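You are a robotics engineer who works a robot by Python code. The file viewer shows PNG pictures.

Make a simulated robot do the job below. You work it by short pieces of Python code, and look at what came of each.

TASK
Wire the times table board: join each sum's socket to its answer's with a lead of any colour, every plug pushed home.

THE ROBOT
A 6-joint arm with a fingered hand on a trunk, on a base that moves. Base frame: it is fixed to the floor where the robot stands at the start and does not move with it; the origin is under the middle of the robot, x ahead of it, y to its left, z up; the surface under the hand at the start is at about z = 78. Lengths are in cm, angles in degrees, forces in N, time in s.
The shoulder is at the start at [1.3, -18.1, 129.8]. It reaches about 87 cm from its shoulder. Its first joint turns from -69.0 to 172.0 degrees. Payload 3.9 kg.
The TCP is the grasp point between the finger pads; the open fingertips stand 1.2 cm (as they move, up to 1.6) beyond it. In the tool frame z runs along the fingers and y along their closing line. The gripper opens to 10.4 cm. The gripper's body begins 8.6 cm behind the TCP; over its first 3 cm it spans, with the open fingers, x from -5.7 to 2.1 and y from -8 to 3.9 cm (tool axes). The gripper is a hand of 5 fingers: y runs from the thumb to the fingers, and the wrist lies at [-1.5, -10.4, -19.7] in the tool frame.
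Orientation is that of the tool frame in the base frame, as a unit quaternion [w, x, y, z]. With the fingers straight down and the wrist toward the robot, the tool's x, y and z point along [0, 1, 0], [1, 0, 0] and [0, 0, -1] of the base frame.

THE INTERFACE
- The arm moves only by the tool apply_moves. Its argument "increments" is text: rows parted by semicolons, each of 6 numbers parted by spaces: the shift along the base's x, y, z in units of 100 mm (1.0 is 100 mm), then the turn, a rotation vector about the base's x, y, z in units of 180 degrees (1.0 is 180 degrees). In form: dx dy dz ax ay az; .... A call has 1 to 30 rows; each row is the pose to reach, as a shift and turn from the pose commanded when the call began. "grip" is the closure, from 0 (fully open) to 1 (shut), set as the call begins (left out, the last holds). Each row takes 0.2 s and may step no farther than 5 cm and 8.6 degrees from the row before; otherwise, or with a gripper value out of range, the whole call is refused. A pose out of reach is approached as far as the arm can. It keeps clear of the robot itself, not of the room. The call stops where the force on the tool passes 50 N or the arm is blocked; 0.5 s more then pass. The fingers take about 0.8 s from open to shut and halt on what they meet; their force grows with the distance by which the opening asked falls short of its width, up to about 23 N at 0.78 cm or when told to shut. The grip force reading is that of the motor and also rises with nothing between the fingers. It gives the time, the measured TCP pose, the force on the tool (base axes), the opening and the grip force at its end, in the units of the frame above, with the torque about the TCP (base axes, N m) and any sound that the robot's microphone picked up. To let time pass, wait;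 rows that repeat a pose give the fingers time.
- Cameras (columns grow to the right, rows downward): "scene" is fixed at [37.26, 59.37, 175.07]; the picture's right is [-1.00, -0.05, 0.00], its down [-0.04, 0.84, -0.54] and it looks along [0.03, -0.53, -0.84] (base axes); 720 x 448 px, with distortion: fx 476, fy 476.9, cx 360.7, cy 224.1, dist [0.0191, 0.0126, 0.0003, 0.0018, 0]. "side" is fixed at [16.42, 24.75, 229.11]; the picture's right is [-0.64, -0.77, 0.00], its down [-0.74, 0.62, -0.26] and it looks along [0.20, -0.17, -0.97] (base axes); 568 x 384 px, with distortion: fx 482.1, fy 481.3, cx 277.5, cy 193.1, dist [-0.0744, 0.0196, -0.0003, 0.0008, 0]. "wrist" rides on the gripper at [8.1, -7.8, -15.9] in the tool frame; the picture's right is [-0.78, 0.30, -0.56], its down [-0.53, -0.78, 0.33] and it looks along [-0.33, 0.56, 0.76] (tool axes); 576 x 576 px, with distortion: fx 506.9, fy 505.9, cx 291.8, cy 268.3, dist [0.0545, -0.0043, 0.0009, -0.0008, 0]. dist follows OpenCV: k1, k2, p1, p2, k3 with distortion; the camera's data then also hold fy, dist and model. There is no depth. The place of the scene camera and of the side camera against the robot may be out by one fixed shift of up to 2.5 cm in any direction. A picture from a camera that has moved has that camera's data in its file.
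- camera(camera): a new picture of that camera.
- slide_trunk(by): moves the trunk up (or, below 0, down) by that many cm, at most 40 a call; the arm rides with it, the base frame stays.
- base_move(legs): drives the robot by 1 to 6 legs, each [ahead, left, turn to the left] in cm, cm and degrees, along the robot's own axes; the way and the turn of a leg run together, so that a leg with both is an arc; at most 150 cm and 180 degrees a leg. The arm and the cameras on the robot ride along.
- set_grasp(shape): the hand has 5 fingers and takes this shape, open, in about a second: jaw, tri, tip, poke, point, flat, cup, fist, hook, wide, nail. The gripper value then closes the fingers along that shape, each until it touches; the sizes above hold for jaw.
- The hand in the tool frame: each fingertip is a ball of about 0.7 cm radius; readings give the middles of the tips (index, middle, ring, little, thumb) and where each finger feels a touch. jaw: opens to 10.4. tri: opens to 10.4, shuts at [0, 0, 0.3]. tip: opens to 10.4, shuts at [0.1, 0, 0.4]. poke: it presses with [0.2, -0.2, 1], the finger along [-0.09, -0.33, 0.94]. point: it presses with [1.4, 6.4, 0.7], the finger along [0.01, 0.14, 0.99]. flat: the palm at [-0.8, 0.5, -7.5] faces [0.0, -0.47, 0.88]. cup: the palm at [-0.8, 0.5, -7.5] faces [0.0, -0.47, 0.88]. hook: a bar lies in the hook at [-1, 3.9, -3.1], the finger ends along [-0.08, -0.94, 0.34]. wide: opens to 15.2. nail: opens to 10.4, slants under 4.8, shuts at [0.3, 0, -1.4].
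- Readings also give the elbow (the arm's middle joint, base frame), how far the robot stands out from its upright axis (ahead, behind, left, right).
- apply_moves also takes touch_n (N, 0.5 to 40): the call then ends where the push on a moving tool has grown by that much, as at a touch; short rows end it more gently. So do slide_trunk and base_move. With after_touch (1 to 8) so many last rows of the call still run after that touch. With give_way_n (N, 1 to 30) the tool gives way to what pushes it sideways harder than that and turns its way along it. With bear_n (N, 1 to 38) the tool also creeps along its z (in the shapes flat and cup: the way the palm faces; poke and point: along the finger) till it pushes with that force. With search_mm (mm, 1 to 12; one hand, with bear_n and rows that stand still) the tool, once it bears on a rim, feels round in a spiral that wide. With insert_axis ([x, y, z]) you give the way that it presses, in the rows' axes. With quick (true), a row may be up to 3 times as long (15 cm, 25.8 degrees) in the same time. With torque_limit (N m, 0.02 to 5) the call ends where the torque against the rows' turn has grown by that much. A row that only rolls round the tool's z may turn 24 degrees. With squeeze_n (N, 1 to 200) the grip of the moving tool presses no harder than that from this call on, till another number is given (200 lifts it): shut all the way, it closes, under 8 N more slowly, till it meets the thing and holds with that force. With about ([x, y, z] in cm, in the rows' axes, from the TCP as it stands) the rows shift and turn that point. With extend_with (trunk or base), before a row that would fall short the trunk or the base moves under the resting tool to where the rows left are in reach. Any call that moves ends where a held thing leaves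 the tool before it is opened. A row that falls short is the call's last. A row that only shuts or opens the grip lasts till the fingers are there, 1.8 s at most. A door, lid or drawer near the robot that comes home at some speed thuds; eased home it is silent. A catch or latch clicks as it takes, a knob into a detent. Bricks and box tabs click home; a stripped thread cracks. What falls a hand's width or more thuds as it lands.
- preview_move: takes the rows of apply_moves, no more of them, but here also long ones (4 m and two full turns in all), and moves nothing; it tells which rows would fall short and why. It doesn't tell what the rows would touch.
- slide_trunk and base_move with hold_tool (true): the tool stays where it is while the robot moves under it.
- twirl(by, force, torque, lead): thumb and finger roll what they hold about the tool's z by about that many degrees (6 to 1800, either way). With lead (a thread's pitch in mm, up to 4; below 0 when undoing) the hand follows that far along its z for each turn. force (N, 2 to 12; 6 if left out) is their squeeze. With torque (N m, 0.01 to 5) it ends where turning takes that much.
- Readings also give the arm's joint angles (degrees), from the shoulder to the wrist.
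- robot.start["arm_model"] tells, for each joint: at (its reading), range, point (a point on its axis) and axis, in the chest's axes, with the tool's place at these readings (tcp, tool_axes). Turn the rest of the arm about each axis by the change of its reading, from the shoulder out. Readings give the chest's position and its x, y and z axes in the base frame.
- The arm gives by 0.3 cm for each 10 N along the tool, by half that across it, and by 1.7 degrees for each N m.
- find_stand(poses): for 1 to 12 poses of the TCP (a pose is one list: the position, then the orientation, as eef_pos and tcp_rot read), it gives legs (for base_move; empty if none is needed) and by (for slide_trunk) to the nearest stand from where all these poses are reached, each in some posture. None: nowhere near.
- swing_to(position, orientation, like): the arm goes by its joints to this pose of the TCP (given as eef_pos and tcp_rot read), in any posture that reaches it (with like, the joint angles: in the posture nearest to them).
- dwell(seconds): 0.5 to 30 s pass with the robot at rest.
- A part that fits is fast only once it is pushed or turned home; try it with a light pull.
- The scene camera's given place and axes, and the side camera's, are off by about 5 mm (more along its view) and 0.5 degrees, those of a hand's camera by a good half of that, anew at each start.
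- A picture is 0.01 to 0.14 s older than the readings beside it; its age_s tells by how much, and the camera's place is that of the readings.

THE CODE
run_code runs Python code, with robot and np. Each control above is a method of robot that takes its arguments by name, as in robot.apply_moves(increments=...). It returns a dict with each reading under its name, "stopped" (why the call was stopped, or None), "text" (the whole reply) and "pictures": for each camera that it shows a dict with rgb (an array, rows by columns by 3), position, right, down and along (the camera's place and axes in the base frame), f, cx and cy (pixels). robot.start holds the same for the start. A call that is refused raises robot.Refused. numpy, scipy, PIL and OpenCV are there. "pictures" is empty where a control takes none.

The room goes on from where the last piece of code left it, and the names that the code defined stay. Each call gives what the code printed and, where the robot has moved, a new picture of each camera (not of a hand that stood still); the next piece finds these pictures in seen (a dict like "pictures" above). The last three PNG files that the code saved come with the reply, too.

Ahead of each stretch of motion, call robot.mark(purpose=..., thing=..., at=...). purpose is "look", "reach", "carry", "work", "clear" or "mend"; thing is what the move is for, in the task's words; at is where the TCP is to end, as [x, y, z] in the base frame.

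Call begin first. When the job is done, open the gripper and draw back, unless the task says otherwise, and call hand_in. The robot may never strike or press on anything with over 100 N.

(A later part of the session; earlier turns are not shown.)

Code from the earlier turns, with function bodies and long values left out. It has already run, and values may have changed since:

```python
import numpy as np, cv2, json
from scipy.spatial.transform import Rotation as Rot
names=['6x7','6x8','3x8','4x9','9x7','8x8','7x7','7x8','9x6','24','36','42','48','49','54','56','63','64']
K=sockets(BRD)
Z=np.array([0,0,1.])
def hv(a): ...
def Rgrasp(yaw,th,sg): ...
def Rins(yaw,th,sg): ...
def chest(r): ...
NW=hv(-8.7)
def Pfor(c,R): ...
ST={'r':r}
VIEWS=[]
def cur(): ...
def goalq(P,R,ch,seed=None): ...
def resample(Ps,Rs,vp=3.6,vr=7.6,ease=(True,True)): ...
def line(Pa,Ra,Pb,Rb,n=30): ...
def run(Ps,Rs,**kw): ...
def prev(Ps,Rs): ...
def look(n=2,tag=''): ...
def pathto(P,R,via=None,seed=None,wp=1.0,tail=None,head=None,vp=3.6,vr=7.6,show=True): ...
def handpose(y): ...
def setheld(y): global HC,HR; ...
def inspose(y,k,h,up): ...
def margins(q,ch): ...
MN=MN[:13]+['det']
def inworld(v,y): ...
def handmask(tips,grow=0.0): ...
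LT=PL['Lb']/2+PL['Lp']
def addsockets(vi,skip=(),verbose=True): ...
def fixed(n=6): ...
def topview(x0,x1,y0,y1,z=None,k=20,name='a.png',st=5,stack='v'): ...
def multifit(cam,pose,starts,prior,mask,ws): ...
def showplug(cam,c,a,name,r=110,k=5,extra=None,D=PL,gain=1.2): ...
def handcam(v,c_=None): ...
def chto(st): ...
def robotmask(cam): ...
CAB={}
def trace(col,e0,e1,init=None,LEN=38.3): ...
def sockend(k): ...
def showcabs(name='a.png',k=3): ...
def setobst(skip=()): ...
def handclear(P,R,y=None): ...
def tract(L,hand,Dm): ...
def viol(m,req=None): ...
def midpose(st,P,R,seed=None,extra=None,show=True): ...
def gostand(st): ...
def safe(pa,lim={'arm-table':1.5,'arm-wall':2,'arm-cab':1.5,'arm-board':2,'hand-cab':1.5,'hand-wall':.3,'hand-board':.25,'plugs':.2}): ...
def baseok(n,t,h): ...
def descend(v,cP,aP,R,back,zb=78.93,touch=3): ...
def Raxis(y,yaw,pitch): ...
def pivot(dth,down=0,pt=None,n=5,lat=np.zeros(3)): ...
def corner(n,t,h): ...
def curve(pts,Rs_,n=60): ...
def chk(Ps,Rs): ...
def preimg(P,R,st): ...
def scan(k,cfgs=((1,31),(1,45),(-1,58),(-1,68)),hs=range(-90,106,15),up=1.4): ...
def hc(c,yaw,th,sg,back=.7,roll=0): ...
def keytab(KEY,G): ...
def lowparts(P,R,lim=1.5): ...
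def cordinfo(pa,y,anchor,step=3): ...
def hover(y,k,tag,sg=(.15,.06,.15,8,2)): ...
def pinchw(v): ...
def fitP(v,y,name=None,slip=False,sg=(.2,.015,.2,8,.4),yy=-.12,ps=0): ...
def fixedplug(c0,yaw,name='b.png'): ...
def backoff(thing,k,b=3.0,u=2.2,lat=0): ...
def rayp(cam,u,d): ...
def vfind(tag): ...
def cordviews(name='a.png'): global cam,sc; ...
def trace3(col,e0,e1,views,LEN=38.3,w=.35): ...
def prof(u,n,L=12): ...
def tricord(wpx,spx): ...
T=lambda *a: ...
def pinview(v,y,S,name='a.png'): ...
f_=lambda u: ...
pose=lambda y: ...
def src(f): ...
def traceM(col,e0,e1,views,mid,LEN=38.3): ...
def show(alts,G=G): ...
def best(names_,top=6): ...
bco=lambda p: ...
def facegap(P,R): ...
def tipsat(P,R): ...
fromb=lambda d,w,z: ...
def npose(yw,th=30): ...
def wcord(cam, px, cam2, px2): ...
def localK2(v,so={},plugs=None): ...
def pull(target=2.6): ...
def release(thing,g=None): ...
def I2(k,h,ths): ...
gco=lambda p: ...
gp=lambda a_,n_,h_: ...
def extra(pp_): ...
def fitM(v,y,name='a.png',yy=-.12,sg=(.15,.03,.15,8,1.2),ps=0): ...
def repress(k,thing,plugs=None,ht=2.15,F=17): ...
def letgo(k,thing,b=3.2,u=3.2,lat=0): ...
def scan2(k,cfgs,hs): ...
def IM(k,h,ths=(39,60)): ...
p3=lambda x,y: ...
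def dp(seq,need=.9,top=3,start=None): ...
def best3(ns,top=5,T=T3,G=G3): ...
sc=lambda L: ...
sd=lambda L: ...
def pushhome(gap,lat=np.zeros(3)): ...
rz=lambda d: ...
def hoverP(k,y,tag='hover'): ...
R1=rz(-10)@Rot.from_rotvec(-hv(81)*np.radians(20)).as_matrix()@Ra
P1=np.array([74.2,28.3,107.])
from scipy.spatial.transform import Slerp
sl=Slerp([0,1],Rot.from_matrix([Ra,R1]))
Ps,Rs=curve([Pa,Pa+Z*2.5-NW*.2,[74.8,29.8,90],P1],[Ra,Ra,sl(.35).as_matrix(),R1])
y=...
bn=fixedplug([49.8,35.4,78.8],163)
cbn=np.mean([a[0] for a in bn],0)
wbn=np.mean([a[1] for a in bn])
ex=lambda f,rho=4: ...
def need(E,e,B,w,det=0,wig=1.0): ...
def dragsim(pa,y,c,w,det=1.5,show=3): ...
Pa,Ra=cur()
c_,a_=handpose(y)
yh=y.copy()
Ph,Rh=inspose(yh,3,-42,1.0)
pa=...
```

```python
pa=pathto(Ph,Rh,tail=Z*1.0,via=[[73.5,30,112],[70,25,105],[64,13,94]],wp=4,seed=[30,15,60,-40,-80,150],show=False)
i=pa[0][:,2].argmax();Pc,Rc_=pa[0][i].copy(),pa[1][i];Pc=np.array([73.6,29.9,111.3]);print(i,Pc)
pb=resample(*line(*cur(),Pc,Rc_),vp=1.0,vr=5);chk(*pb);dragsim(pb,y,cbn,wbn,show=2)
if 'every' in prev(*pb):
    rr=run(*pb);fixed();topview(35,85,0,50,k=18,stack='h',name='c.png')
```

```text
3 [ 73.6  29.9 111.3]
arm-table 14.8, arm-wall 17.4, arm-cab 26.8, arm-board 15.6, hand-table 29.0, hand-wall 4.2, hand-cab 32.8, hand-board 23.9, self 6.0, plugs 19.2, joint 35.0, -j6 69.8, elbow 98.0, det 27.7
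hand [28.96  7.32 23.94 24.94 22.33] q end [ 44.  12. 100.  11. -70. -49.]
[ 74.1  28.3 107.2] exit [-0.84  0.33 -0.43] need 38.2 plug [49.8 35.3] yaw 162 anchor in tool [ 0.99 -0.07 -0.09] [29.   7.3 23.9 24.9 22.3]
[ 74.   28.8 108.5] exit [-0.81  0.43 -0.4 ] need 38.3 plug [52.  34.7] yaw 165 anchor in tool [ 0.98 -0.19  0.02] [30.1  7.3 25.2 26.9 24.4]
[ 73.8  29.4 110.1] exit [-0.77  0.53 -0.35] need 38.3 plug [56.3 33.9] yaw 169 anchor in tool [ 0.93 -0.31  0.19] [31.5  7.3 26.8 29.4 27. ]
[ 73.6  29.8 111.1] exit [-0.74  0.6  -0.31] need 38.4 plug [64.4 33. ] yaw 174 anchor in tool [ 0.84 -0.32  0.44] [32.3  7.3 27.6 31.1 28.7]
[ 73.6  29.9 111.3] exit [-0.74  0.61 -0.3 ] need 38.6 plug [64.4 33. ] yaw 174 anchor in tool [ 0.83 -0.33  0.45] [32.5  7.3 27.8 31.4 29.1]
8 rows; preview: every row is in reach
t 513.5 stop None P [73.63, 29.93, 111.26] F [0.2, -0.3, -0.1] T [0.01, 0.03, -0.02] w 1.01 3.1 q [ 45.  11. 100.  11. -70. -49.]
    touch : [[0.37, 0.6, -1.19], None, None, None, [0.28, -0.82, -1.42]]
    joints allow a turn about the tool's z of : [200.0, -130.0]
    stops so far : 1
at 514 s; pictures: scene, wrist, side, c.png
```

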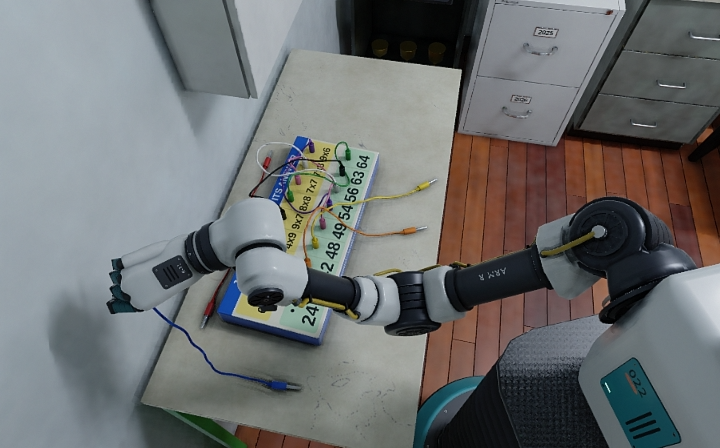

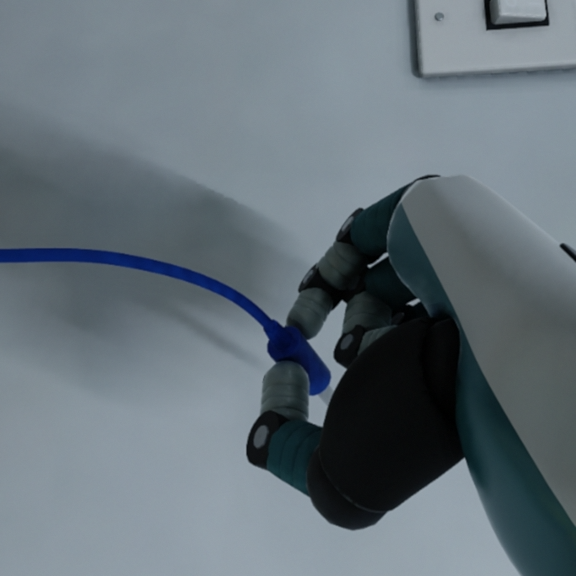

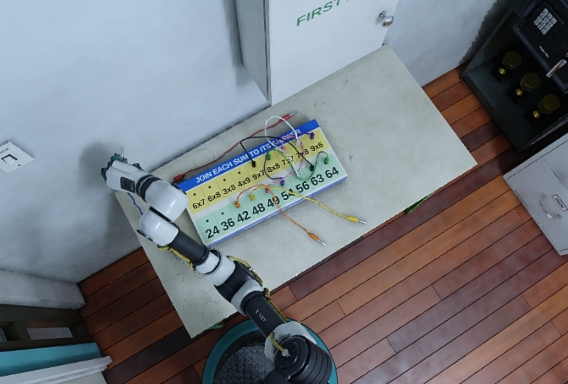

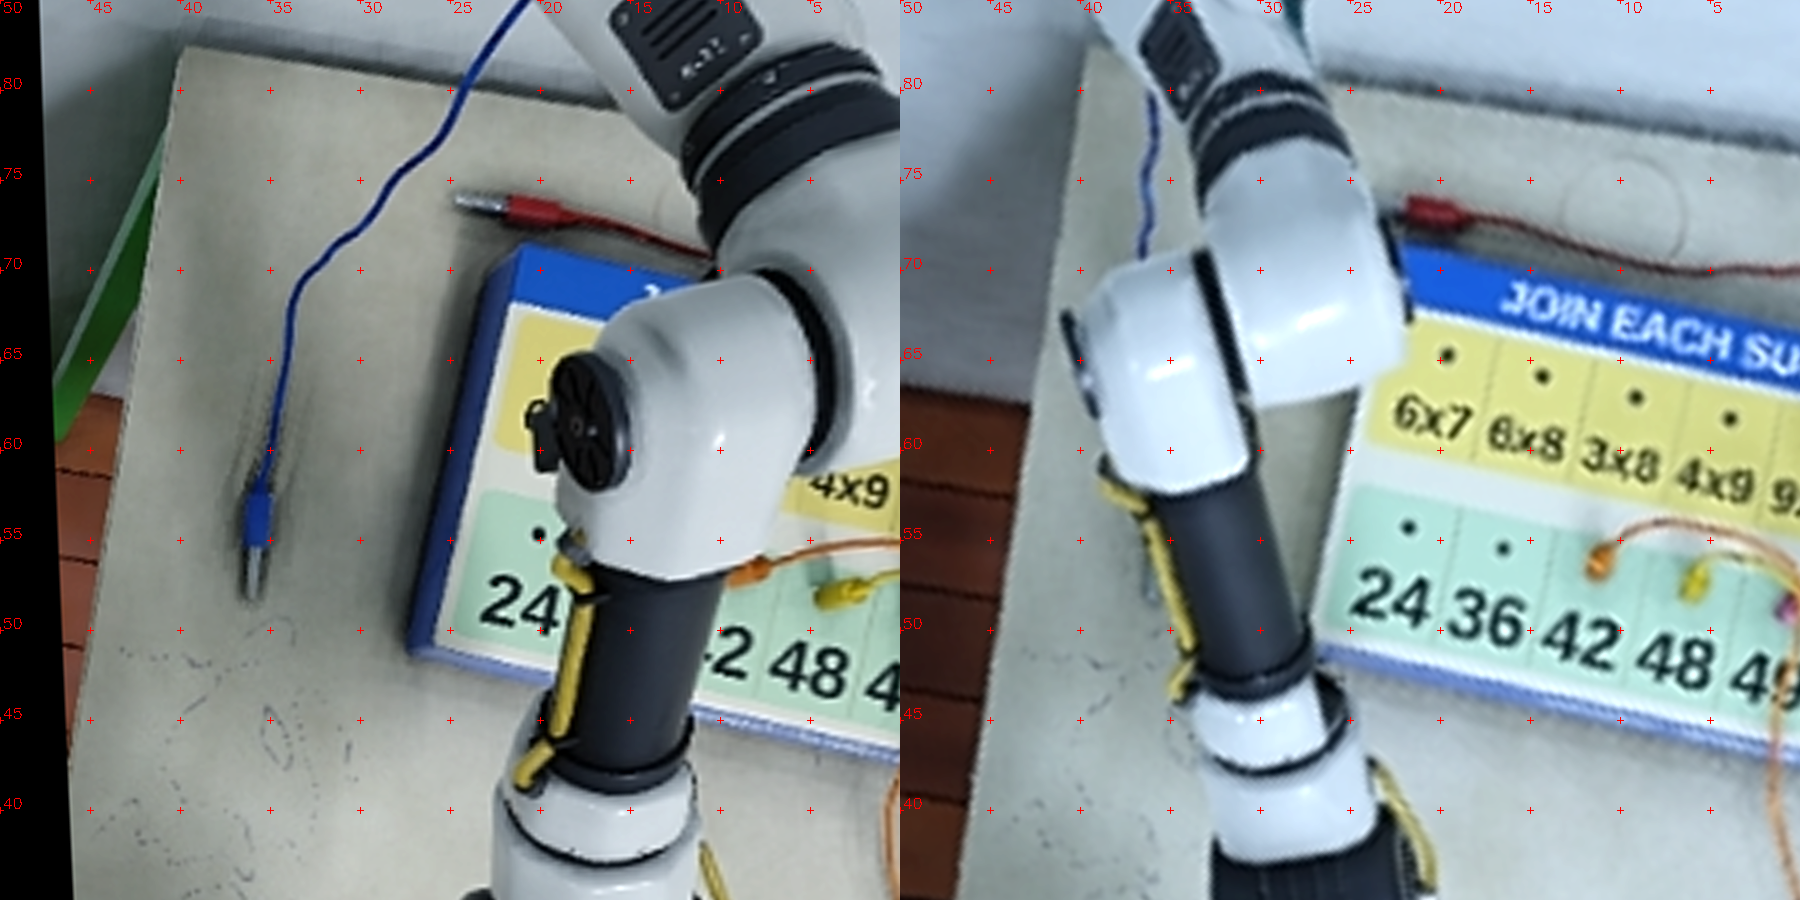

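```python
v=look(2,'blue crest');t_=ST['r']['touch'];y=fitM(v,y,'a.png',yy=-.08);setheld(y)
cbn=np.array([56.2,35.7,78.78]);wbn=176.
Pa,Ra=cur();c_,a_=handpose(y);n0=need(Pa+Ra@(c_-a_*1.35),-Ra@a_,cbn-hv(wbn)*1.35,wbn);print(n0)
need.__defaults__=(0,.1)
for thh in(34,38):
    yh=y.copy();yh[3]=180-thh
    R_=Rins(-42,thh,-1);P_=K[3]+Z*1.0-R_@(c_+a_*LT);print(thh,handclear(P_,R_).round(1),handclear(P_-Z*1.4,R_).round(1),goalq(P_,R_,chest(ST['r']),[30,15,60,-40,-80,150]).round())
Rh=Rins(-42,37,-1);Ph=K[3]+Z*1.0-Rh@(c_+a_*LT)
for via in([[73,29,109.5],[69.5,23,102],[64,13,94]],[[71,26,105],[64,13,94]]):
    pa=pathto(Ph,Rh,tail=Z*1.0,via=via,wp=3,seed=[30,15,60,-40,-80,150]);c,w=dragsim(pa,y,cbn,wbn,show=3);print([(th,hc(c,w,th,1)[2].round(1)) for th in(30,20,10)])
```

```text
in hand [ -0.22  -0.08  -1.04 151.76   0.46] (34, 0.5, 21.5) tip [-4.05 -0.05  1.02]
39.56113770378637
34 [ 8.2 14.4  3.1  2.2 -0.4] [ 6.8 14.4  1.7  1.  -0.5] [ 28.  17.  66. -48. -93. 158.]
38 [ 8.5 14.1  3.5  2.5 -0.2] [ 7.1 14.1  2.1  1.7 -0.2] [ 29.  17.  66. -45. -95. 154.]
q0 [ 44.  12. 100.  11. -70. -49.] q1 [ 29.  17.  67. -46. -96. 154.]
arm-table 9.4, arm-wall 18.8, arm-cab 27.2, arm-board 5.6, hand-table 7.0, hand-wall 5.2, hand-cab 20.2, hand-board 2.0, self 2.9, plugs 0.7, joint 18.4, -j6 69.5, elbow 67.4, det 27.2
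[[73.6, 29.9, 111.3], [72.2, 27.6, 107.5], [70.6, 24.8, 104.0], [68.8, 21.8, 100.9], [66.9, 18.6, 98.1], [65.0, 15.0, 95.4], [63.5, 11.4, 93.0], [62.7, 7.6, 90.9]]
[ 73.5  29.7 110.8] exit [-0.7   0.63 -0.33] need 38.3 plug [56.5 35.6] yaw 175 anchor in tool [ 0.89 -0.39  0.25] [32.   7.3 27.3 31.6 29.3]
[ 72.2  27.7 107.6] exit [-0.53  0.84 -0.11] need 36.2 plug [56.5 35.6] yaw 175 anchor in tool [ 0.75 -0.55  0.38] [28.7  7.2 23.8 28.8 26.5]
[ 70.7  25.1 104.3] exit [-0.27  0.96  0.13] need 34.5 plug [56.5 35.6] yaw 175 anchor in tool [ 0.56 -0.68  0.47] [25.3  7.2 20.3 24.9 22.9]
[ 69.   22.2 101.3] exit [0.03 0.94 0.35] need 33.7 plug [56.5 35.6] yaw 175 anchor in tool [ 0.37 -0.78  0.51] [22.5  7.8 17.5 21.5 19.6]
[67.2 19.2 98.6] exit [0.3  0.79 0.53] need 33.8 plug [56.5 35.6] yaw 175 anchor in tool [ 0.17 -0.85  0.49] [20.   9.4 15.  18.4 15.7]
[65.4 16.  96.1] exit [0.48 0.56 0.68] need 34.7 plug [56.5 35.6] yaw 175 anchor in tool [-0.04 -0.91  0.41] [17.8 11.9 12.8 14.3 10.7]
[63.9 12.6 93.8] exit [0.52 0.3  0.8 ] need 36.7 plug [56.5 35.6] yaw 175 anchor in tool [-0.27 -0.93  0.25] [15.7 14.2 10.7 10.1  6.3]
[63.   9.2 91.8] exit [0.43 0.07 0.9 ] need 38.3 plug [56.7 35.3] yaw 166 anchor in tool [-0.51 -0.86  0.04] [13.8 15.3  8.8  6.9  3.1]
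[62.2  5.2 89.8] exit [ 0.23 -0.07  0.97] need 38.3 plug [57.5 33.4] yaw 136 anchor in tool [-0.69 -0.7  -0.19] [10.7 14.4  5.7  4.7  0.1]
[61.6  3.3 88. ] exit [ 0.12 -0.1   0.99] need 37.8 plug [57.8 32.3] yaw 124 anchor in tool [-0.71 -0.63 -0.32] [ 8.4 14.2  3.4  2.6 -0.3]
[(30, np.float64(-0.5)), (20, np.float64(1.0)), (10, np.float64(1.5))]
q0 [ 44.  12. 100.  11. -70. -49.] q1 [ 29.  17.  67. -46. -96. 154.]
arm-table 9.4, arm-wall 18.8, arm-cab 27.2, arm-board 5.6, hand-table 7.0, hand-wall 5.2, hand-cab 20.2, hand-board 2.0, self 2.9, plugs 0.7, joint 18.4, -j6 69.6, elbow 67.4, det 27.1
[[73.6, 29.9, 111.3], [72.1, 27.7, 107.4], [70.4, 25.1, 103.9], [68.5, 22.1, 100.9], [66.7, 18.7, 98.1], [64.9, 15.1, 95.4], [63.5, 11.4, 93.0], [62.7, 7.6, 90.9]]
[ 73.5  29.7 110.8] exit [-0.7   0.63 -0.33] need 38.3 plug [56.4 35.7] yaw 175 anchor in tool [ 0.89 -0.39  0.25] [32.   7.3 27.3 31.6 29.3]
[ 72.2  27.8 107.5] exit [-0.54  0.84 -0.11] need 36.1 plug [56.4 35.7] yaw 175 anchor in tool [ 0.74 -0.55  0.38] [28.6  7.3 23.7 28.7 26.5]
[ 70.5  25.3 104.2] exit [-0.27  0.95  0.13] need 34.5 plug [56.4 35.7] yaw 175 anchor in tool [ 0.56 -0.68  0.48] [25.3  7.4 20.3 24.9 22.9]
[ 68.8  22.5 101.3] exit [0.03 0.94 0.35] need 33.6 plug [56.4 35.7] yaw 175 anchor in tool [ 0.37 -0.77  0.52] [22.5  8.  17.5 21.5 19.6]
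[67.  19.3 98.6] exit [0.3  0.79 0.53] need 33.8 plug [56.4 35.7] yaw 175 anchor in tool [ 0.17 -0.85  0.5 ] [20.1  9.6 15.1 18.4 15.6]
[65.3 16.  96.1] exit [0.48 0.56 0.68] need 34.8 plug [56.4 35.7] yaw 175 anchor in tool [-0.04 -0.91  0.41] [17.8 12.  12.8 14.2 10.6]
[63.9 12.6 93.8] exit [0.52 0.29 0.8 ] need 36.7 plug [56.4 35.7] yaw 175 anchor in tool [-0.28 -0.93  0.25] [15.7 14.2 10.7 10.1  6.3]
[63.   9.2 91.7] exit [0.43 0.07 0.9 ] need 38.2 plug [56.6 35.2] yaw 165 anchor in tool [-0.52 -0.86  0.04] [13.8 15.2  8.8  6.9  3.1]
[62.2  5.2 89.8] exit [ 0.23 -0.07  0.97] need 38.2 plug [57.4 33.4] yaw 135 anchor in tool [-0.69 -0.7  -0.19] [10.7 14.4  5.7  4.7  0.1]
[61.6  3.3 88. ] exit [ 0.12 -0.1   0.99] need 37.7 plug [57.8 32.3] yaw 124 anchor in tool [-0.71 -0.63 -0.32] [ 8.4 14.2  3.4  2.6 -0.3]
[(30, np.float64(-0.5)), (20, np.float64(0.9)), (10, np.float64(1.4))]
at 514 s; pictures: a.png
```

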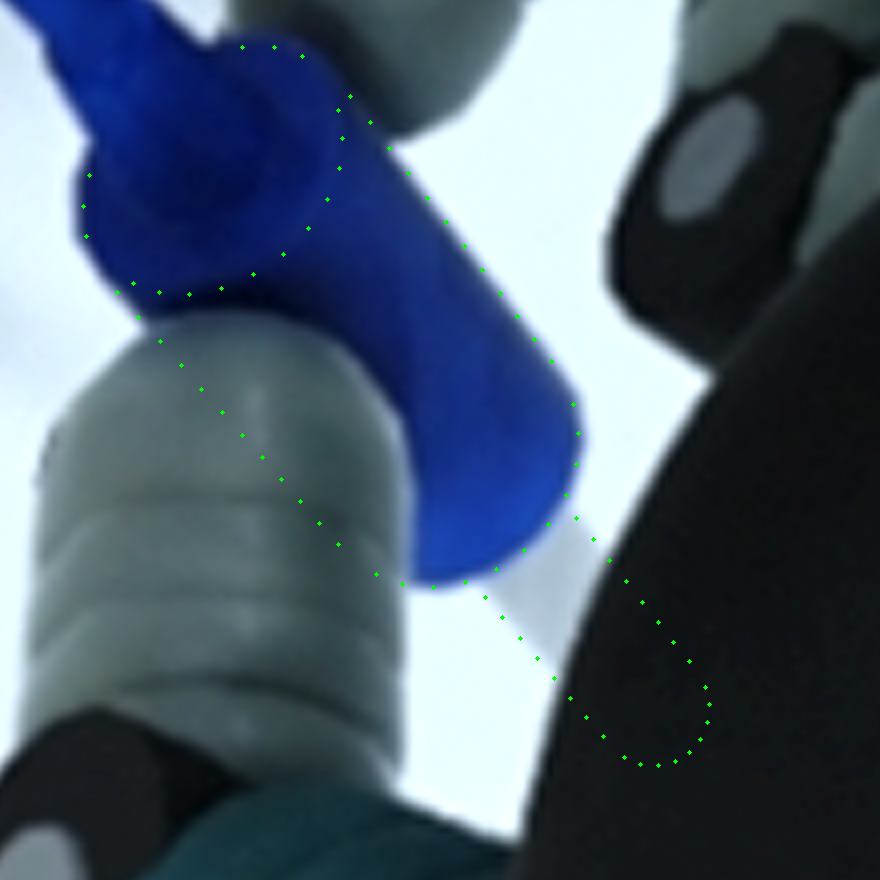

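```python
def hoverM(k,y,tag='hover'):
    v=look(3,tag+' '+names[k]);t_=ST['r']['touch'];ym=(t_[0][1]+t_[4][1])/2;f_=ST['r']['fingertips'];yf=(f_[0][1]+f_[4][1])/2;print('touch',t_[0],t_[4],'mid %.2f tipsmid %.2f'%(ym,yf))
    y=fitM(v,y,'b.png',yy=(ym+yf+.09)/2);so=addsockets(len(VIEWS)-1);KL=localK2(v,so);pinview(v,y,KL[k]);setheld(y);return v,y,KL
Rh=Rins(-42,35,-1);Ph=K[3]+Z*1.1-Rh@(c_+a_*LT)
pa=pathto(Ph,Rh,tail=Z*1.0,via=[[73,29,109.5],[69.5,23,102],[64,13,94]],wp=3,seed=[30,15,60,-40,-80,150],vp=3.0,show=False)
m=margins(ST['qs'],chest(ST['r'])).min(0);print(dict(zip(MN,m.round(1))));n=len(pa[0]);print(n,prev(pa[0][:n*2//3],pa[1][:n*2//3]))
robot.mark(purpose='carry',thing='blue plug to the 4x9 socket',at=Ph.round(1).tolist())
rr=run(*pa);v,y,KL=hoverM(3,y);fixed();topview(35,85,-10,50,k=15,stack='h',name='c.png')
```

```text
{'arm-table': np.float64(9.1), 'arm-wall': np.float64(18.8), 'arm-cab': np.float64(27.6), 'arm-board': np.float64(5.0), 'hand-table': np.float64(7.1), 'hand-wall': np.float64(5.2), 'hand-cab': np.float64(20.3), 'hand-board': np.float64(2.1), 'self': np.float64(2.9), 'plugs': np.float64(0.5), 'joint': np.float64(16.9), '-j6': np.float64(69.3), 'elbow': np.float64(67.8), 'det': np.float64(27.0)}
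18 rows; preview: every row is in reach
28 every row is in reach
t 519.8 stop None P [61.53, 3.49, 88.03] F [0.5, 0.3, -0.1] T [-0.02, 0.02, 0.01] w 0.92 3.3 q [ 28.  16.  67. -48. -95. 156.]
    touch : [[-0.02, 0.62, -0.8], None, None, None, [0.22, -0.77, -0.81]]
    joints allow a turn about the tool's z of : [20.0, -310.0]
    stops so far : 1
touch [-0.02, 0.62, -0.8] [0.22, -0.77, -0.81] mid -0.08 tipsmid -0.17
in hand [ -0.31  -0.09  -0.93 143.31   0.5 ] (23, 0.57, 8.4) tip [-3.8  -0.05  1.67]
socket px off {2: [3.4, 1.6]}
9x6 [ 0.4 -0.1] (38, 0.44, 24.7); 7x7 [2.2 1. ] (49, 0.26, 33.8); 56 [ 1.1 -2.7] (35, 0.34, 23.0); 7x8 [1.8 0.5] (40, 0.56, 23.9); 63 [ 0.8 -2.7] (43, 0.55, 23.1); 64 [ 0.9 -1.8] (44, 0.43, 29.7); 8x8 [2.1 1.3] (50, 0.27, 35.9); 
corr [ 0.12  0.09 -0.02  0.02  0.59  0.05] res [[0.4, -0.0], [0.5, -0.1], [-0.8, -0.8], [0.4, 1.4], [-0.7, -0.5], [0.3, 1.2], [-0.0, 0.3], [-0.4, -0.9]]
tip-S [ 0.47 -0.34  0.77] [ 0.01 -0.02 -1.  ]
at 520 s; pictures: scene, wrist, side, b.png, a.png, c.png
```

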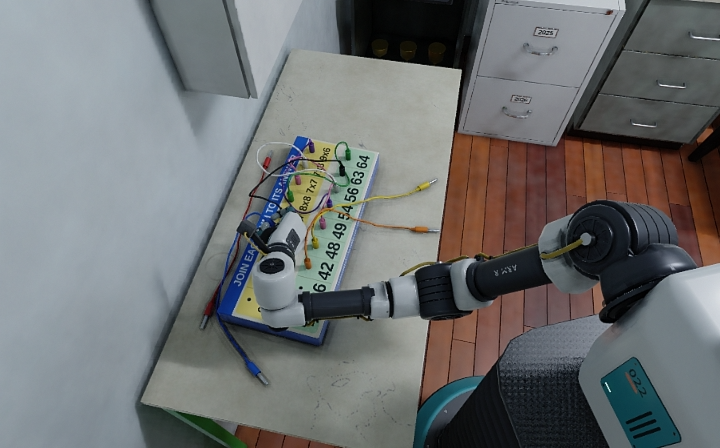

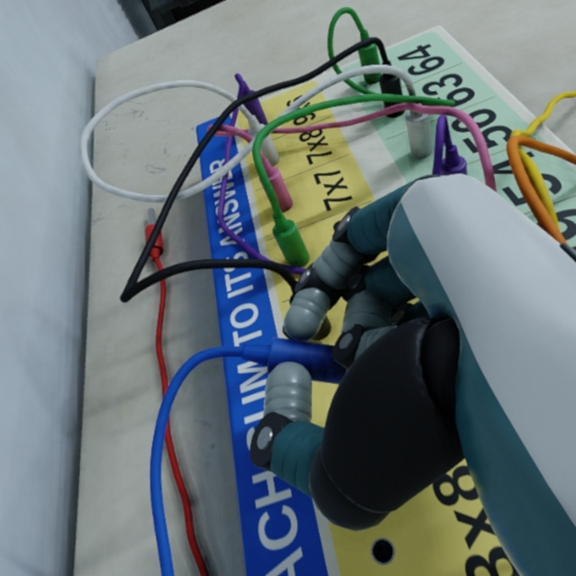

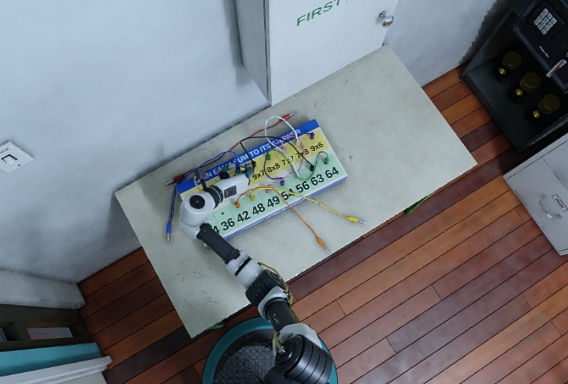

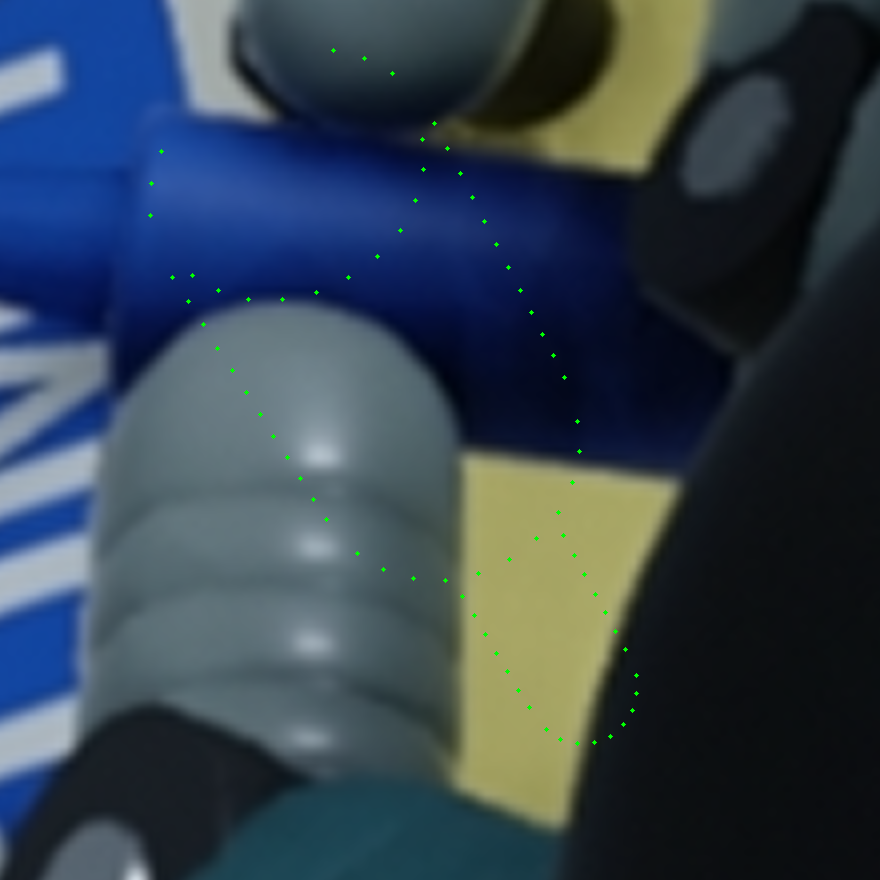

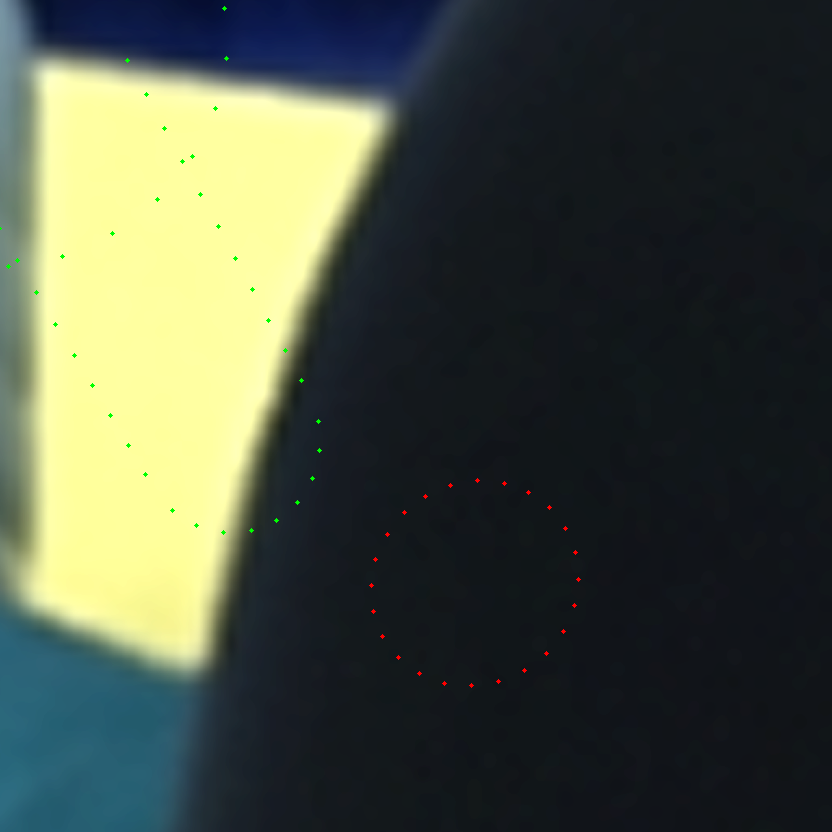

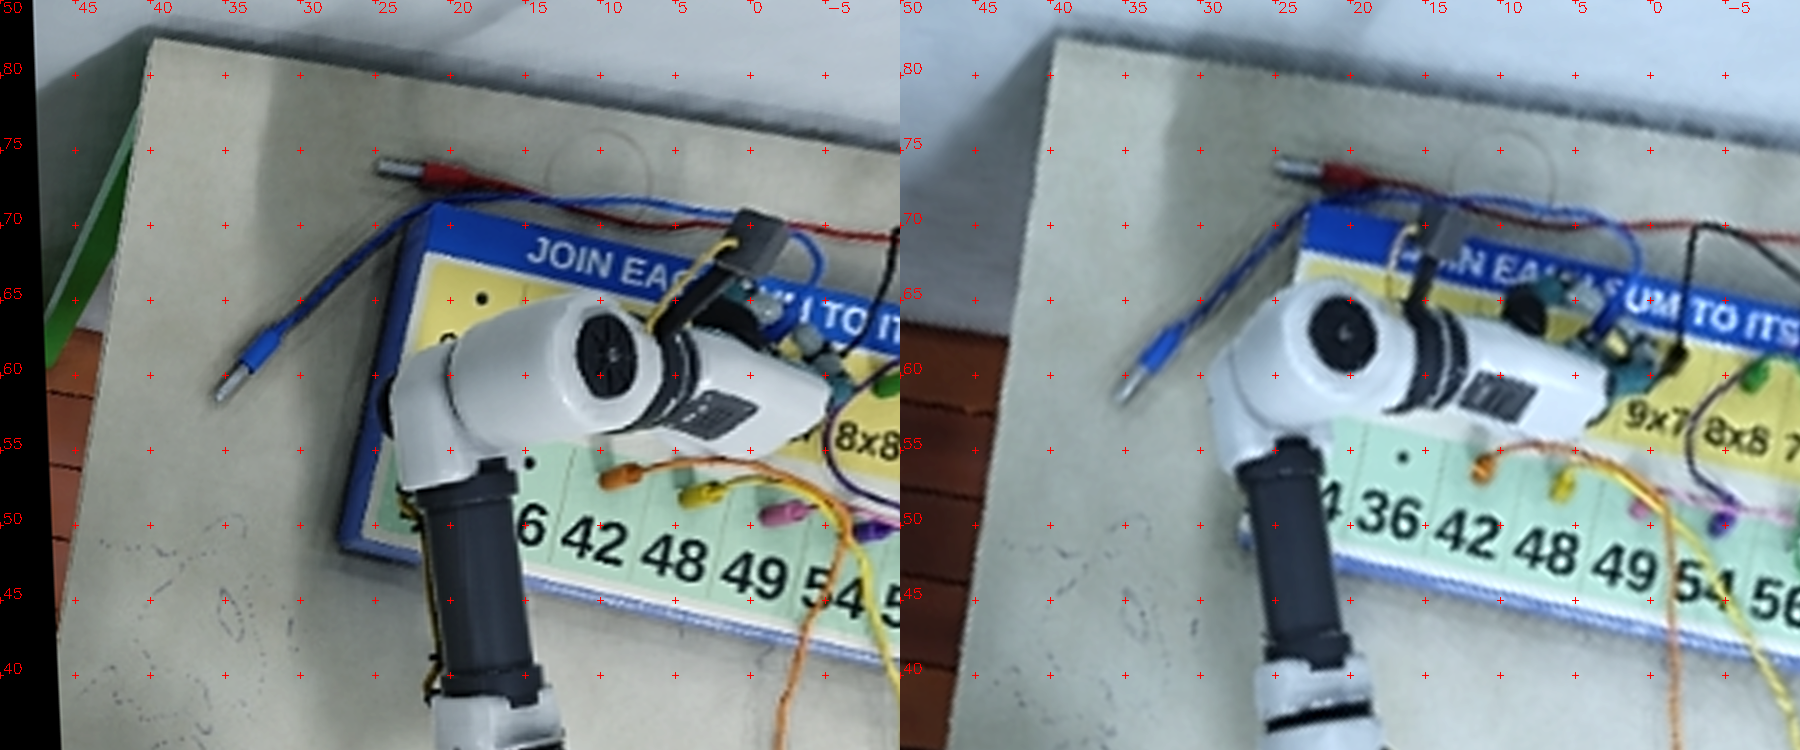

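```python
cam=handcam(v);mk=handmask(v['tips'],.06);best_=None
for th in(200,210,220,230):
    y0=np.array([0,-.08,0,th,0.]);a_=handpose(y0)[1];y0[:3]=np.array([.1,-.08,-.8])+a_*.6
    yy_,qq=multifit(cam,handpose,[y0],lambda z:(z-y0)/(.2,.03,.2,8,1.2),mk[0],(5,3,2,2));print(yy_,qq)
    if best_ is None or qq[2]>best_[1][2]:best_=(yy_,qq)
y=best_[0];c_,a_=handpose(y);showplug(cam,c_,a_,'b.png',80,5,gain=1.4);print(inworld(v,y))
oR=fixedplug([26.5,-2,78.8],-172);yR=fixedplug([26.4,-14.3,78.8],-146);bn=fixedplug([61.3,32.8,78.8],138)
topview(15,60,-25,20,k=20,stack='h',name='c.png');showcabs('a.png')
```

```text
[ -0.4   -0.08  -1.03 206.73   0.16] (16, 0.83, 7.1)
[ -0.4   -0.07  -1.18 215.44   0.16] (18, 1.09, 5.6)
[ -0.28  -0.07  -1.39 229.6    0.42] (23, 0.69, 10.6)
[ -0.27  -0.07  -1.39 232.18  -0.03] (23, 0.63, 12.3)
(array([60.53,  4.54, 88.52]), array([-0.74,  0.67, -0.04]))
scene [27.21 -1.42 78.78] -182.3 (70, 0.35, 56.7)
side [27.22 -1.47 78.78] -182.0 (71, 0.36, 55.0)
scene [ 26.33 -14.28  78.78] -145.9 (80, 0.22, 65.8)
side [ 26.4  -14.29  78.78] -146.7 (71, 0.26, 56.8)
scene [61.57 32.75 78.78] 137.7 (82, 0.26, 66.3)
side [61.67 32.67 78.78] 138.9 (72, 0.25, 59.3)
at 520 s; pictures: b.png, c.png, a.png
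```

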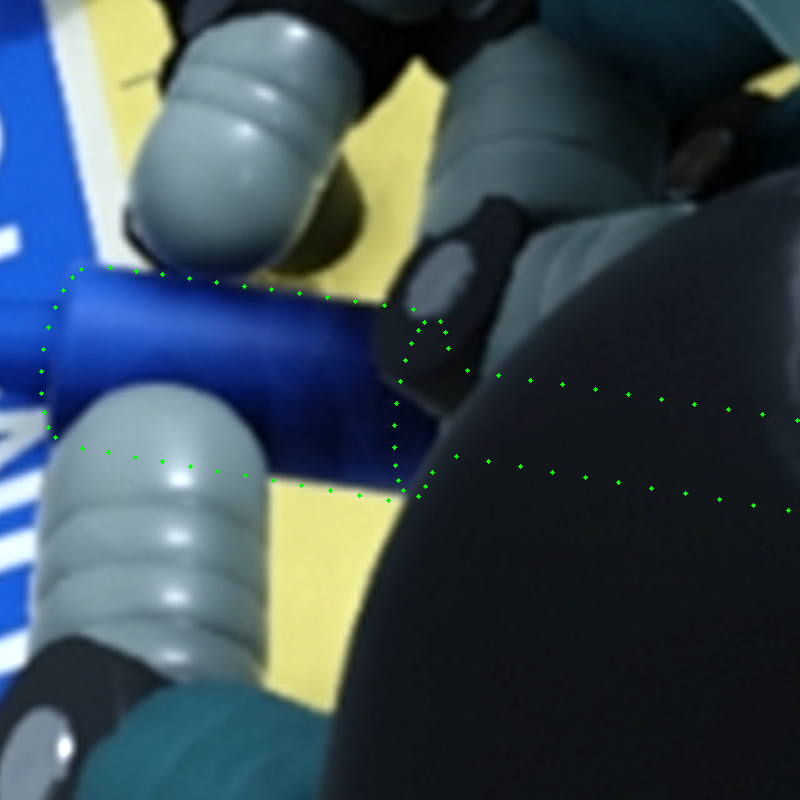

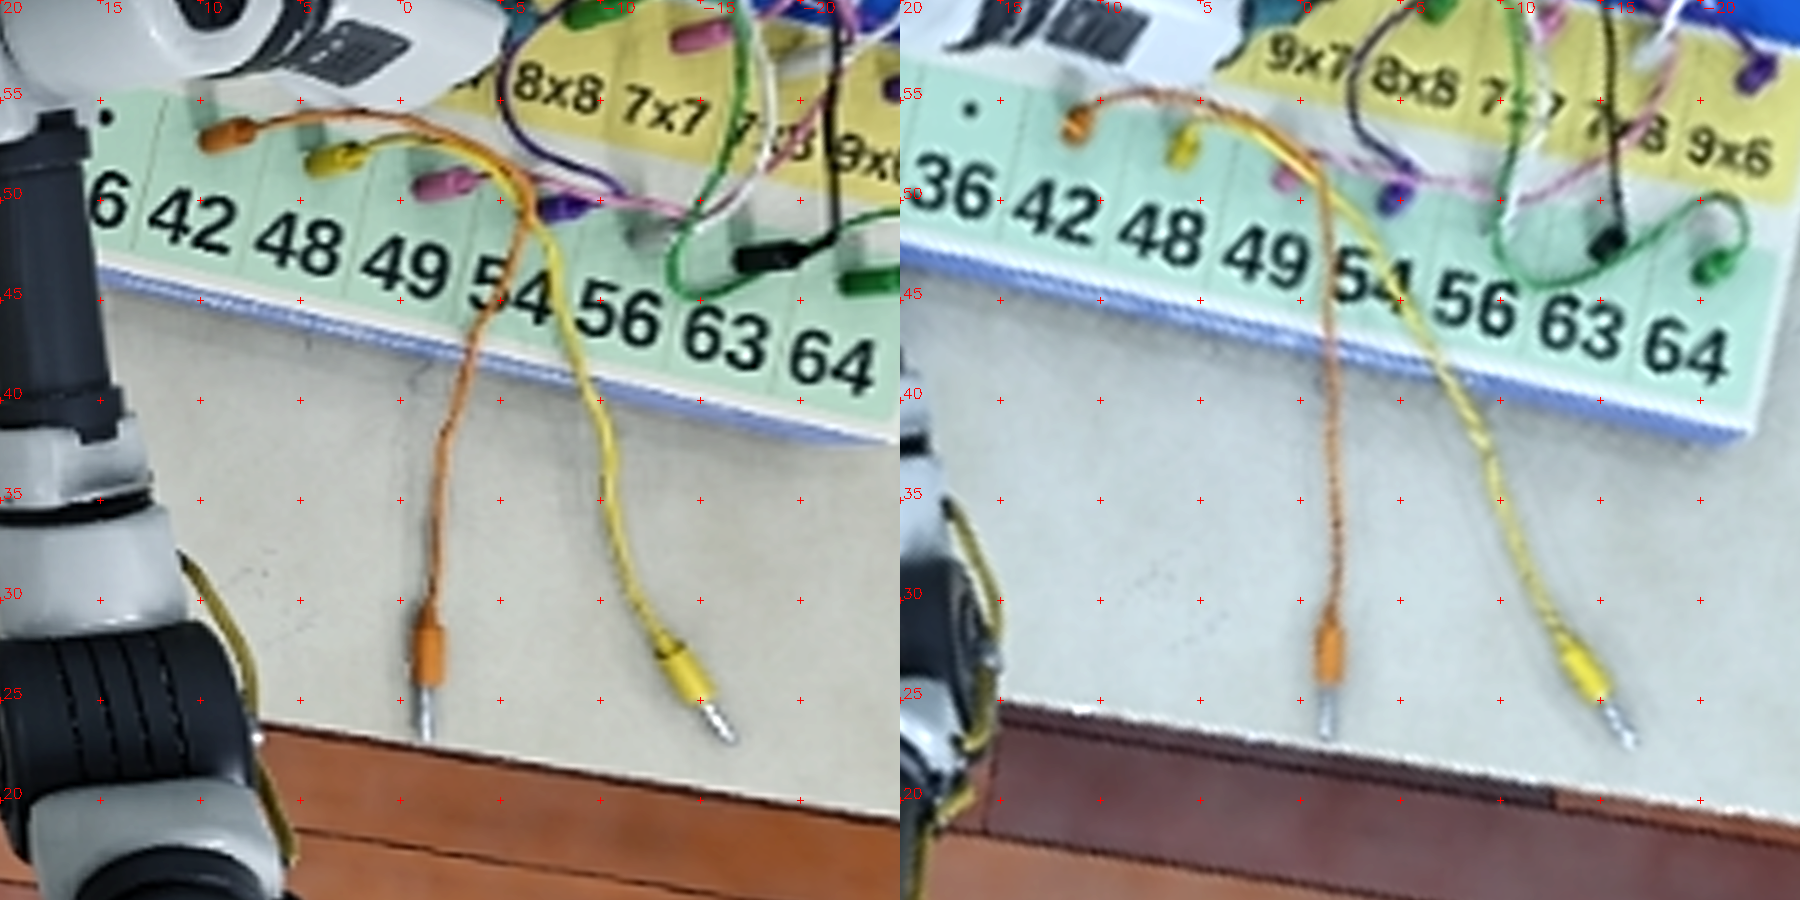

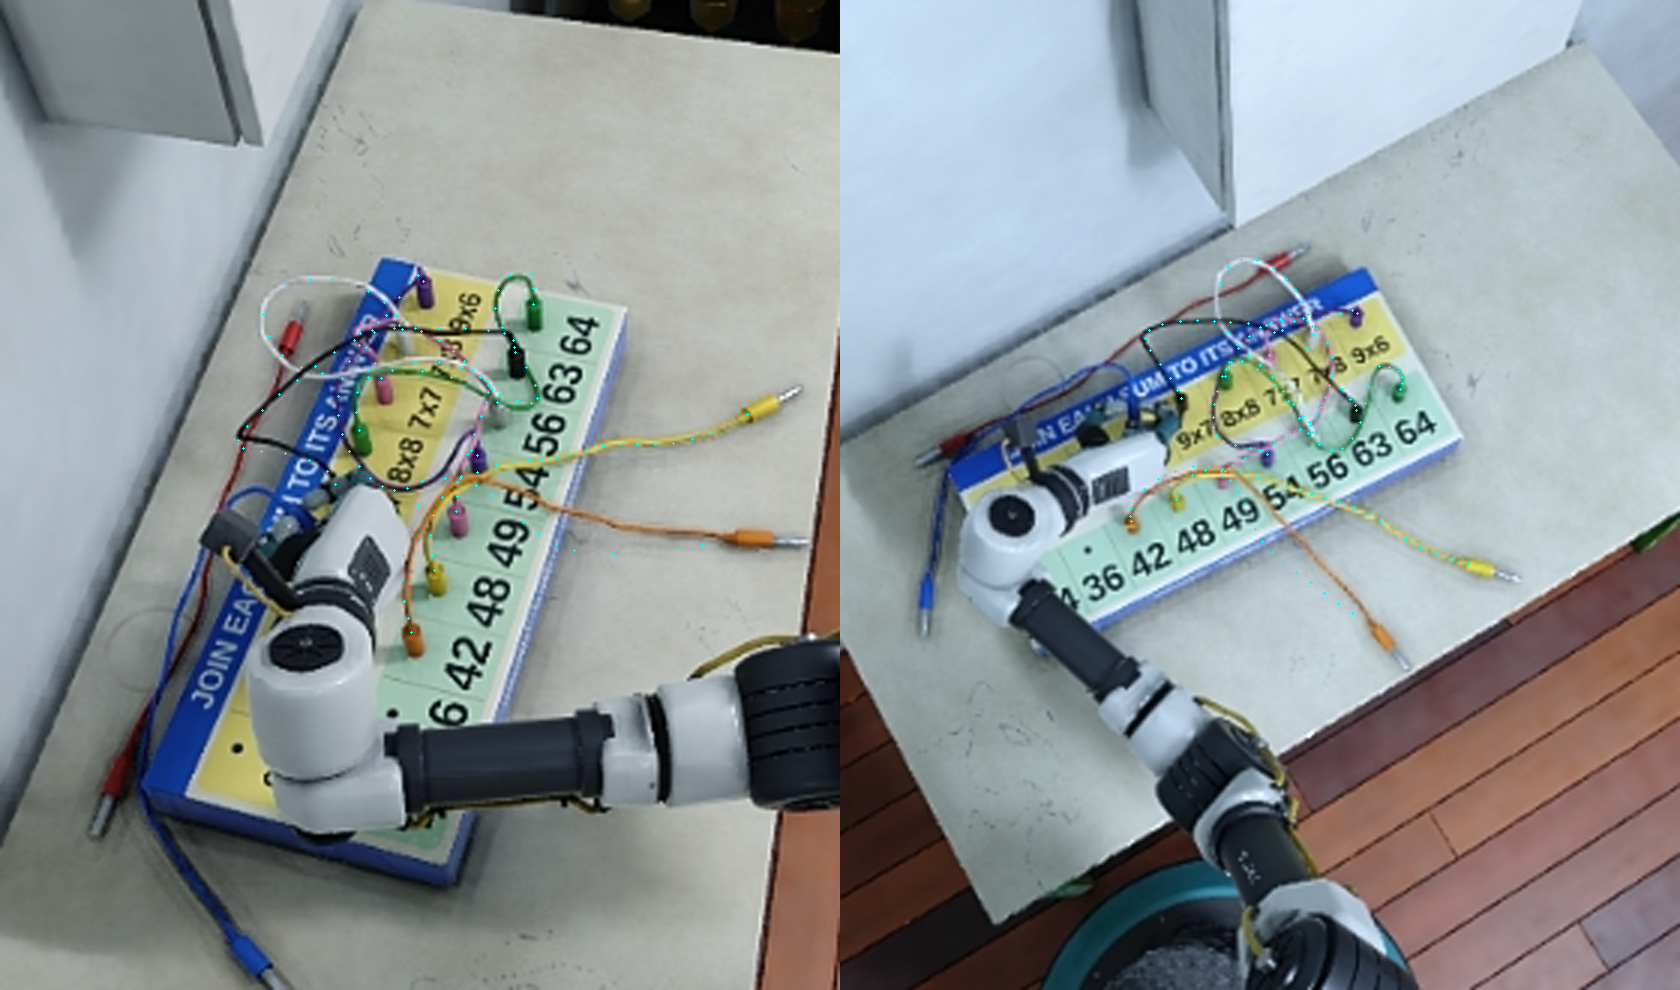

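```python
coR=np.array([27.2,-1.45,78.78]);woR=178.;cbn=np.array([61.62,32.7,78.78]);wbn=138.3
trace('orange',sockend(11),(coR-hv(woR)*1.35,-hv(woR)));print(CAB['orange'][::4].round(1).tolist());setobst();setheld(y)
print(handclear(*cur()))
for th,up in((35,5.2),(42,5.1),(48,4.8),(55,4.5),(60,1.6)):
    print(th,up,[(h,handclear(Pfor(K[3]+Z*up,Rins(h,th,-1)),Rins(h,th,-1))[2:].round(1).tolist()) for h in(-42,-50,-55,-60)])
G0=np.array([61.2,9.6,83.12]);wG=-112
R1=Rgrasp(wG,15,-1);P1=Pfor(G0+Z*4.4,R1);R2=Rgrasp(wG,44,-1);P2=Pfor(G0+Z*.85,R2)
print(handclear(P1,R1).round(1),handclear(P2,R2).round(1),goalq(P2,R2,chest(ST['r'])).round())
pa=pathto(P1,R1,via=[[62,6,89.3]],wp=2,vp=2.5,seed=[30,20,80,0,-70,40]);print(safe(pa));print(np.array([handclear(p,R) for p,R in zip(*pa)]).round(1).tolist())
```

```text
orange cost 10 top [51.3  5.  91.1]
[[52.3, 11.6, 85.8], [52.4, 10.5, 88.9], [52.1, 7.6, 90.8], [50.9, 4.2, 91.1], [49.0, 1.5, 89.8], [46.7, 0.2, 87.6], [44.2, -0.4, 85.1], [41.6, -0.7, 82.8], [38.7, -1.2, 80.7], [35.6, -1.6, 79.3], [32.1, -1.7, 78.8], [28.5, -1.5, 78.8]]
[ 8.29 14.36  3.27  2.38 -0.32]
35 5.2 [(-42, [2.5, 1.6, -0.5]), (-50, [2.5, 1.5, -0.0]), (-55, [2.5, 1.7, 0.6]), (-60, [2.5, 2.1, 1.3])]
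42 5.1 [(-42, [3.1, 2.4, -0.6]), (-50, [3.1, 2.4, 0.4]), (-55, [3.1, 2.5, 0.9]), (-60, [3.1, 2.8, 1.6])]
48 4.8 [(-42, [3.3, 2.4, -0.3]), (-50, [3.3, 2.8, 0.6]), (-55, [3.3, 3.1, 1.3]), (-60, [3.3, 3.3, 1.8])]
55 4.5 [(-42, [3.7, 2.2, 0.2]), (-50, [3.7, 2.7, 1.0]), (-55, [3.7, 2.9, 1.6]), (-60, [3.7, 3.2, 2.2])]
60 1.6 [(-42, [0.9, 1.5, 0.4]), (-50, [0.9, 1.9, 0.8]), (-55, [0.9, 2.2, 1.2]), (-60, [0.9, 2.5, 1.7])]
[ 8.8 11.3  3.7  4.3  4.1] [ 5.2 11.1  0.2  3.7  4.8] [ 29.  14.  68. -41. -80.  20.]
q0 [ 28.  16.  66. -48. -94. 156.] q1 [ 23.  27.  89.  -5. -85.  28.]
arm-table 8.9, arm-wall 19.2, arm-cab 20.7, arm-board 4.1, hand-table 8.3, hand-wall 11.3, hand-cab 18.4, hand-board 3.3, self 4.1, plugs 0.6, joint 15.5, -j6 85.4, elbow 66.0, det 29.1
[[61.5, 3.5, 88.0], [62.1, 4.4, 88.9], [62.0, 5.1, 89.1], [62.0, 5.9, 89.2], [62.0, 6.6, 89.2], [61.9, 7.3, 88.8], [61.7, 7.9, 88.2], [61.4, 8.5, 87.3]]
19 rows; preview: every row is in reach
True
[[8.7, 14.3, 3.7, 2.9, -0.3], [9.5, 14.3, 4.5, 3.4, 0.2], [10.3, 14.5, 5.3, 4.0, 0.9], [11.0, 14.9, 6.0, 4.4, 1.3], [11.2, 14.6, 6.2, 4.7, 1.9], [11.3, 14.5, 6.2, 5.1, 2.7], [11.3, 14.5, 6.3, 5.5, 3.3], [11.4, 14.6, 6.3, 5.9, 3.6], [11.3, 14.7, 6.3, 6.3, 3.9], [11.2, 14.1, 6.2, 6.6, 4.2], [11.1, 13.5, 6.0, 6.9, 4.5], [10.8, 12.9, 5.8, 6.8, 4.9], [10.6, 12.4, 5.5, 6.4, 5.4], [10.2, 12.0, 5.2, 5.9, 5.4], [9.9, 11.7, 4.9, 5.5, 5.0], [9.5, 11.4, 4.5, 5.0, 4.6], [9.2, 11.4, 4.1, 4.7, 4.4], [8.9, 11.3, 3.9, 4.4, 4.2], [8.8, 11.3, 3.7, 4.3, 4.1]]
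at 520 s; pictures: scene, wrist, side
```

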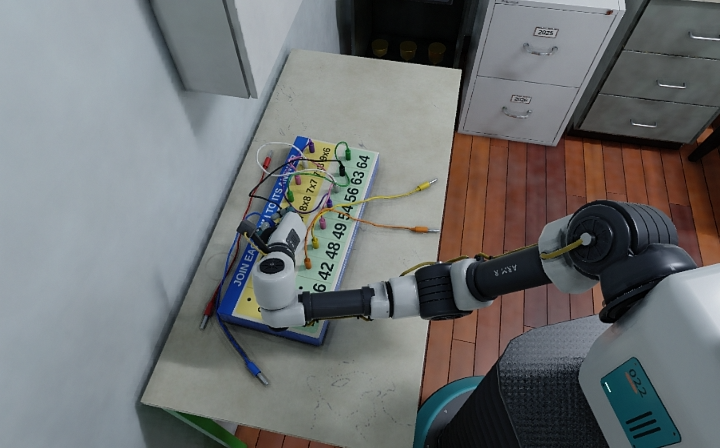

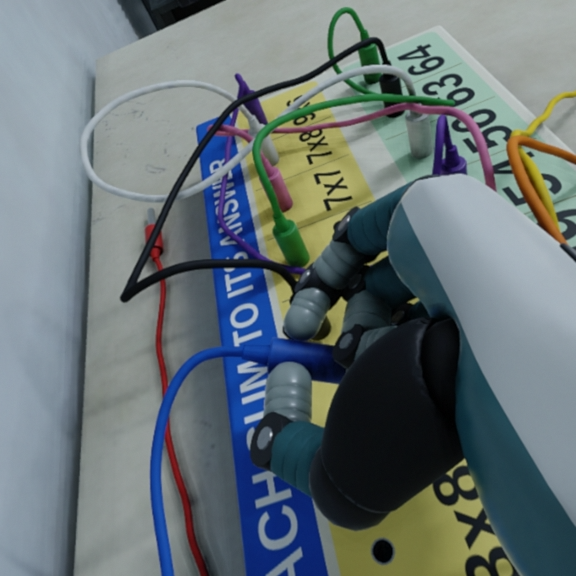

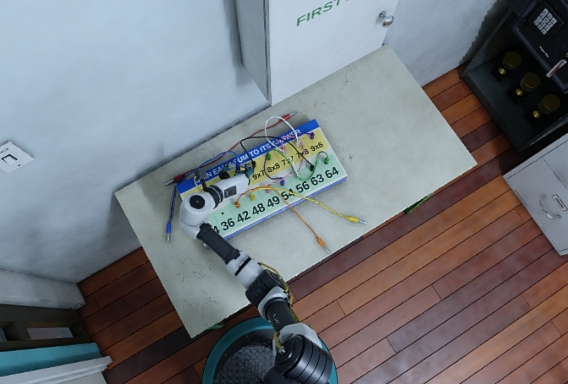

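```python
def fitany(v,ths,name='b.png',pin=None,back=.6):
    cam=handcam(v);mk=handmask(v['tips'],.06);t_=ST['r']['touch'];pin=np.mean([t_[0],t_[4]],0) if pin is None else pin;out=[]
    for th in ths:
        y0=np.array([0,0,0,th,0.]);y0[:3]=pin+handpose(y0)[1]*back
        out.append(multifit(cam,handpose,[y0],lambda z:(z-y0)/(.2,.03,.2,8,1.2),mk[0],(5,3,2,2)))
    y,qq=max(out,key=lambda a:a[1][2]);print('pinch',pin.round(2),'fit',y,qq,[round(o[1][2]) for o in out]);c_,a_=handpose(y)
    if name:showplug(cam,c_,a_,name,70,6,gain=1.3)
    return y
robot.mark(purpose='mend',thing='blue plug: swivel it straight in the pinch again',at=P2.round(1).tolist())
rr=run(*pa);v=look(2,'blue swivel');y=fitany(v,range(140,241,10));print(inworld(v,y))
```

```text
t 524.2 stop None P [61.01, 9.05, 86.31] F [0.3, -0.4, 0.2] T [-0.02, -0.02, -0.03] w 0.91 2.7 q [ 23.  27.  91.  -5. -86.  28.]
    touch : [[0.35, 0.52, -0.85], None, None, None, [-0.12, -0.75, -1.07]]
    joints allow a turn about the tool's z of : [100.0, -120.0]
    stops so far : 1
pinch [ 0.12 -0.12 -0.96] fit [ -0.44  -0.11  -1.11 193.71   0.07] (21, 0.22, 16.9) [13, 12, 14, 16, 10, 17, 16, 15, 9, 8, 11]
(array([60.77,  8.88, 87.66]), array([-0.33, -0.82,  0.47]))
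at 525 s; pictures: scene, wrist, side, b.png
```

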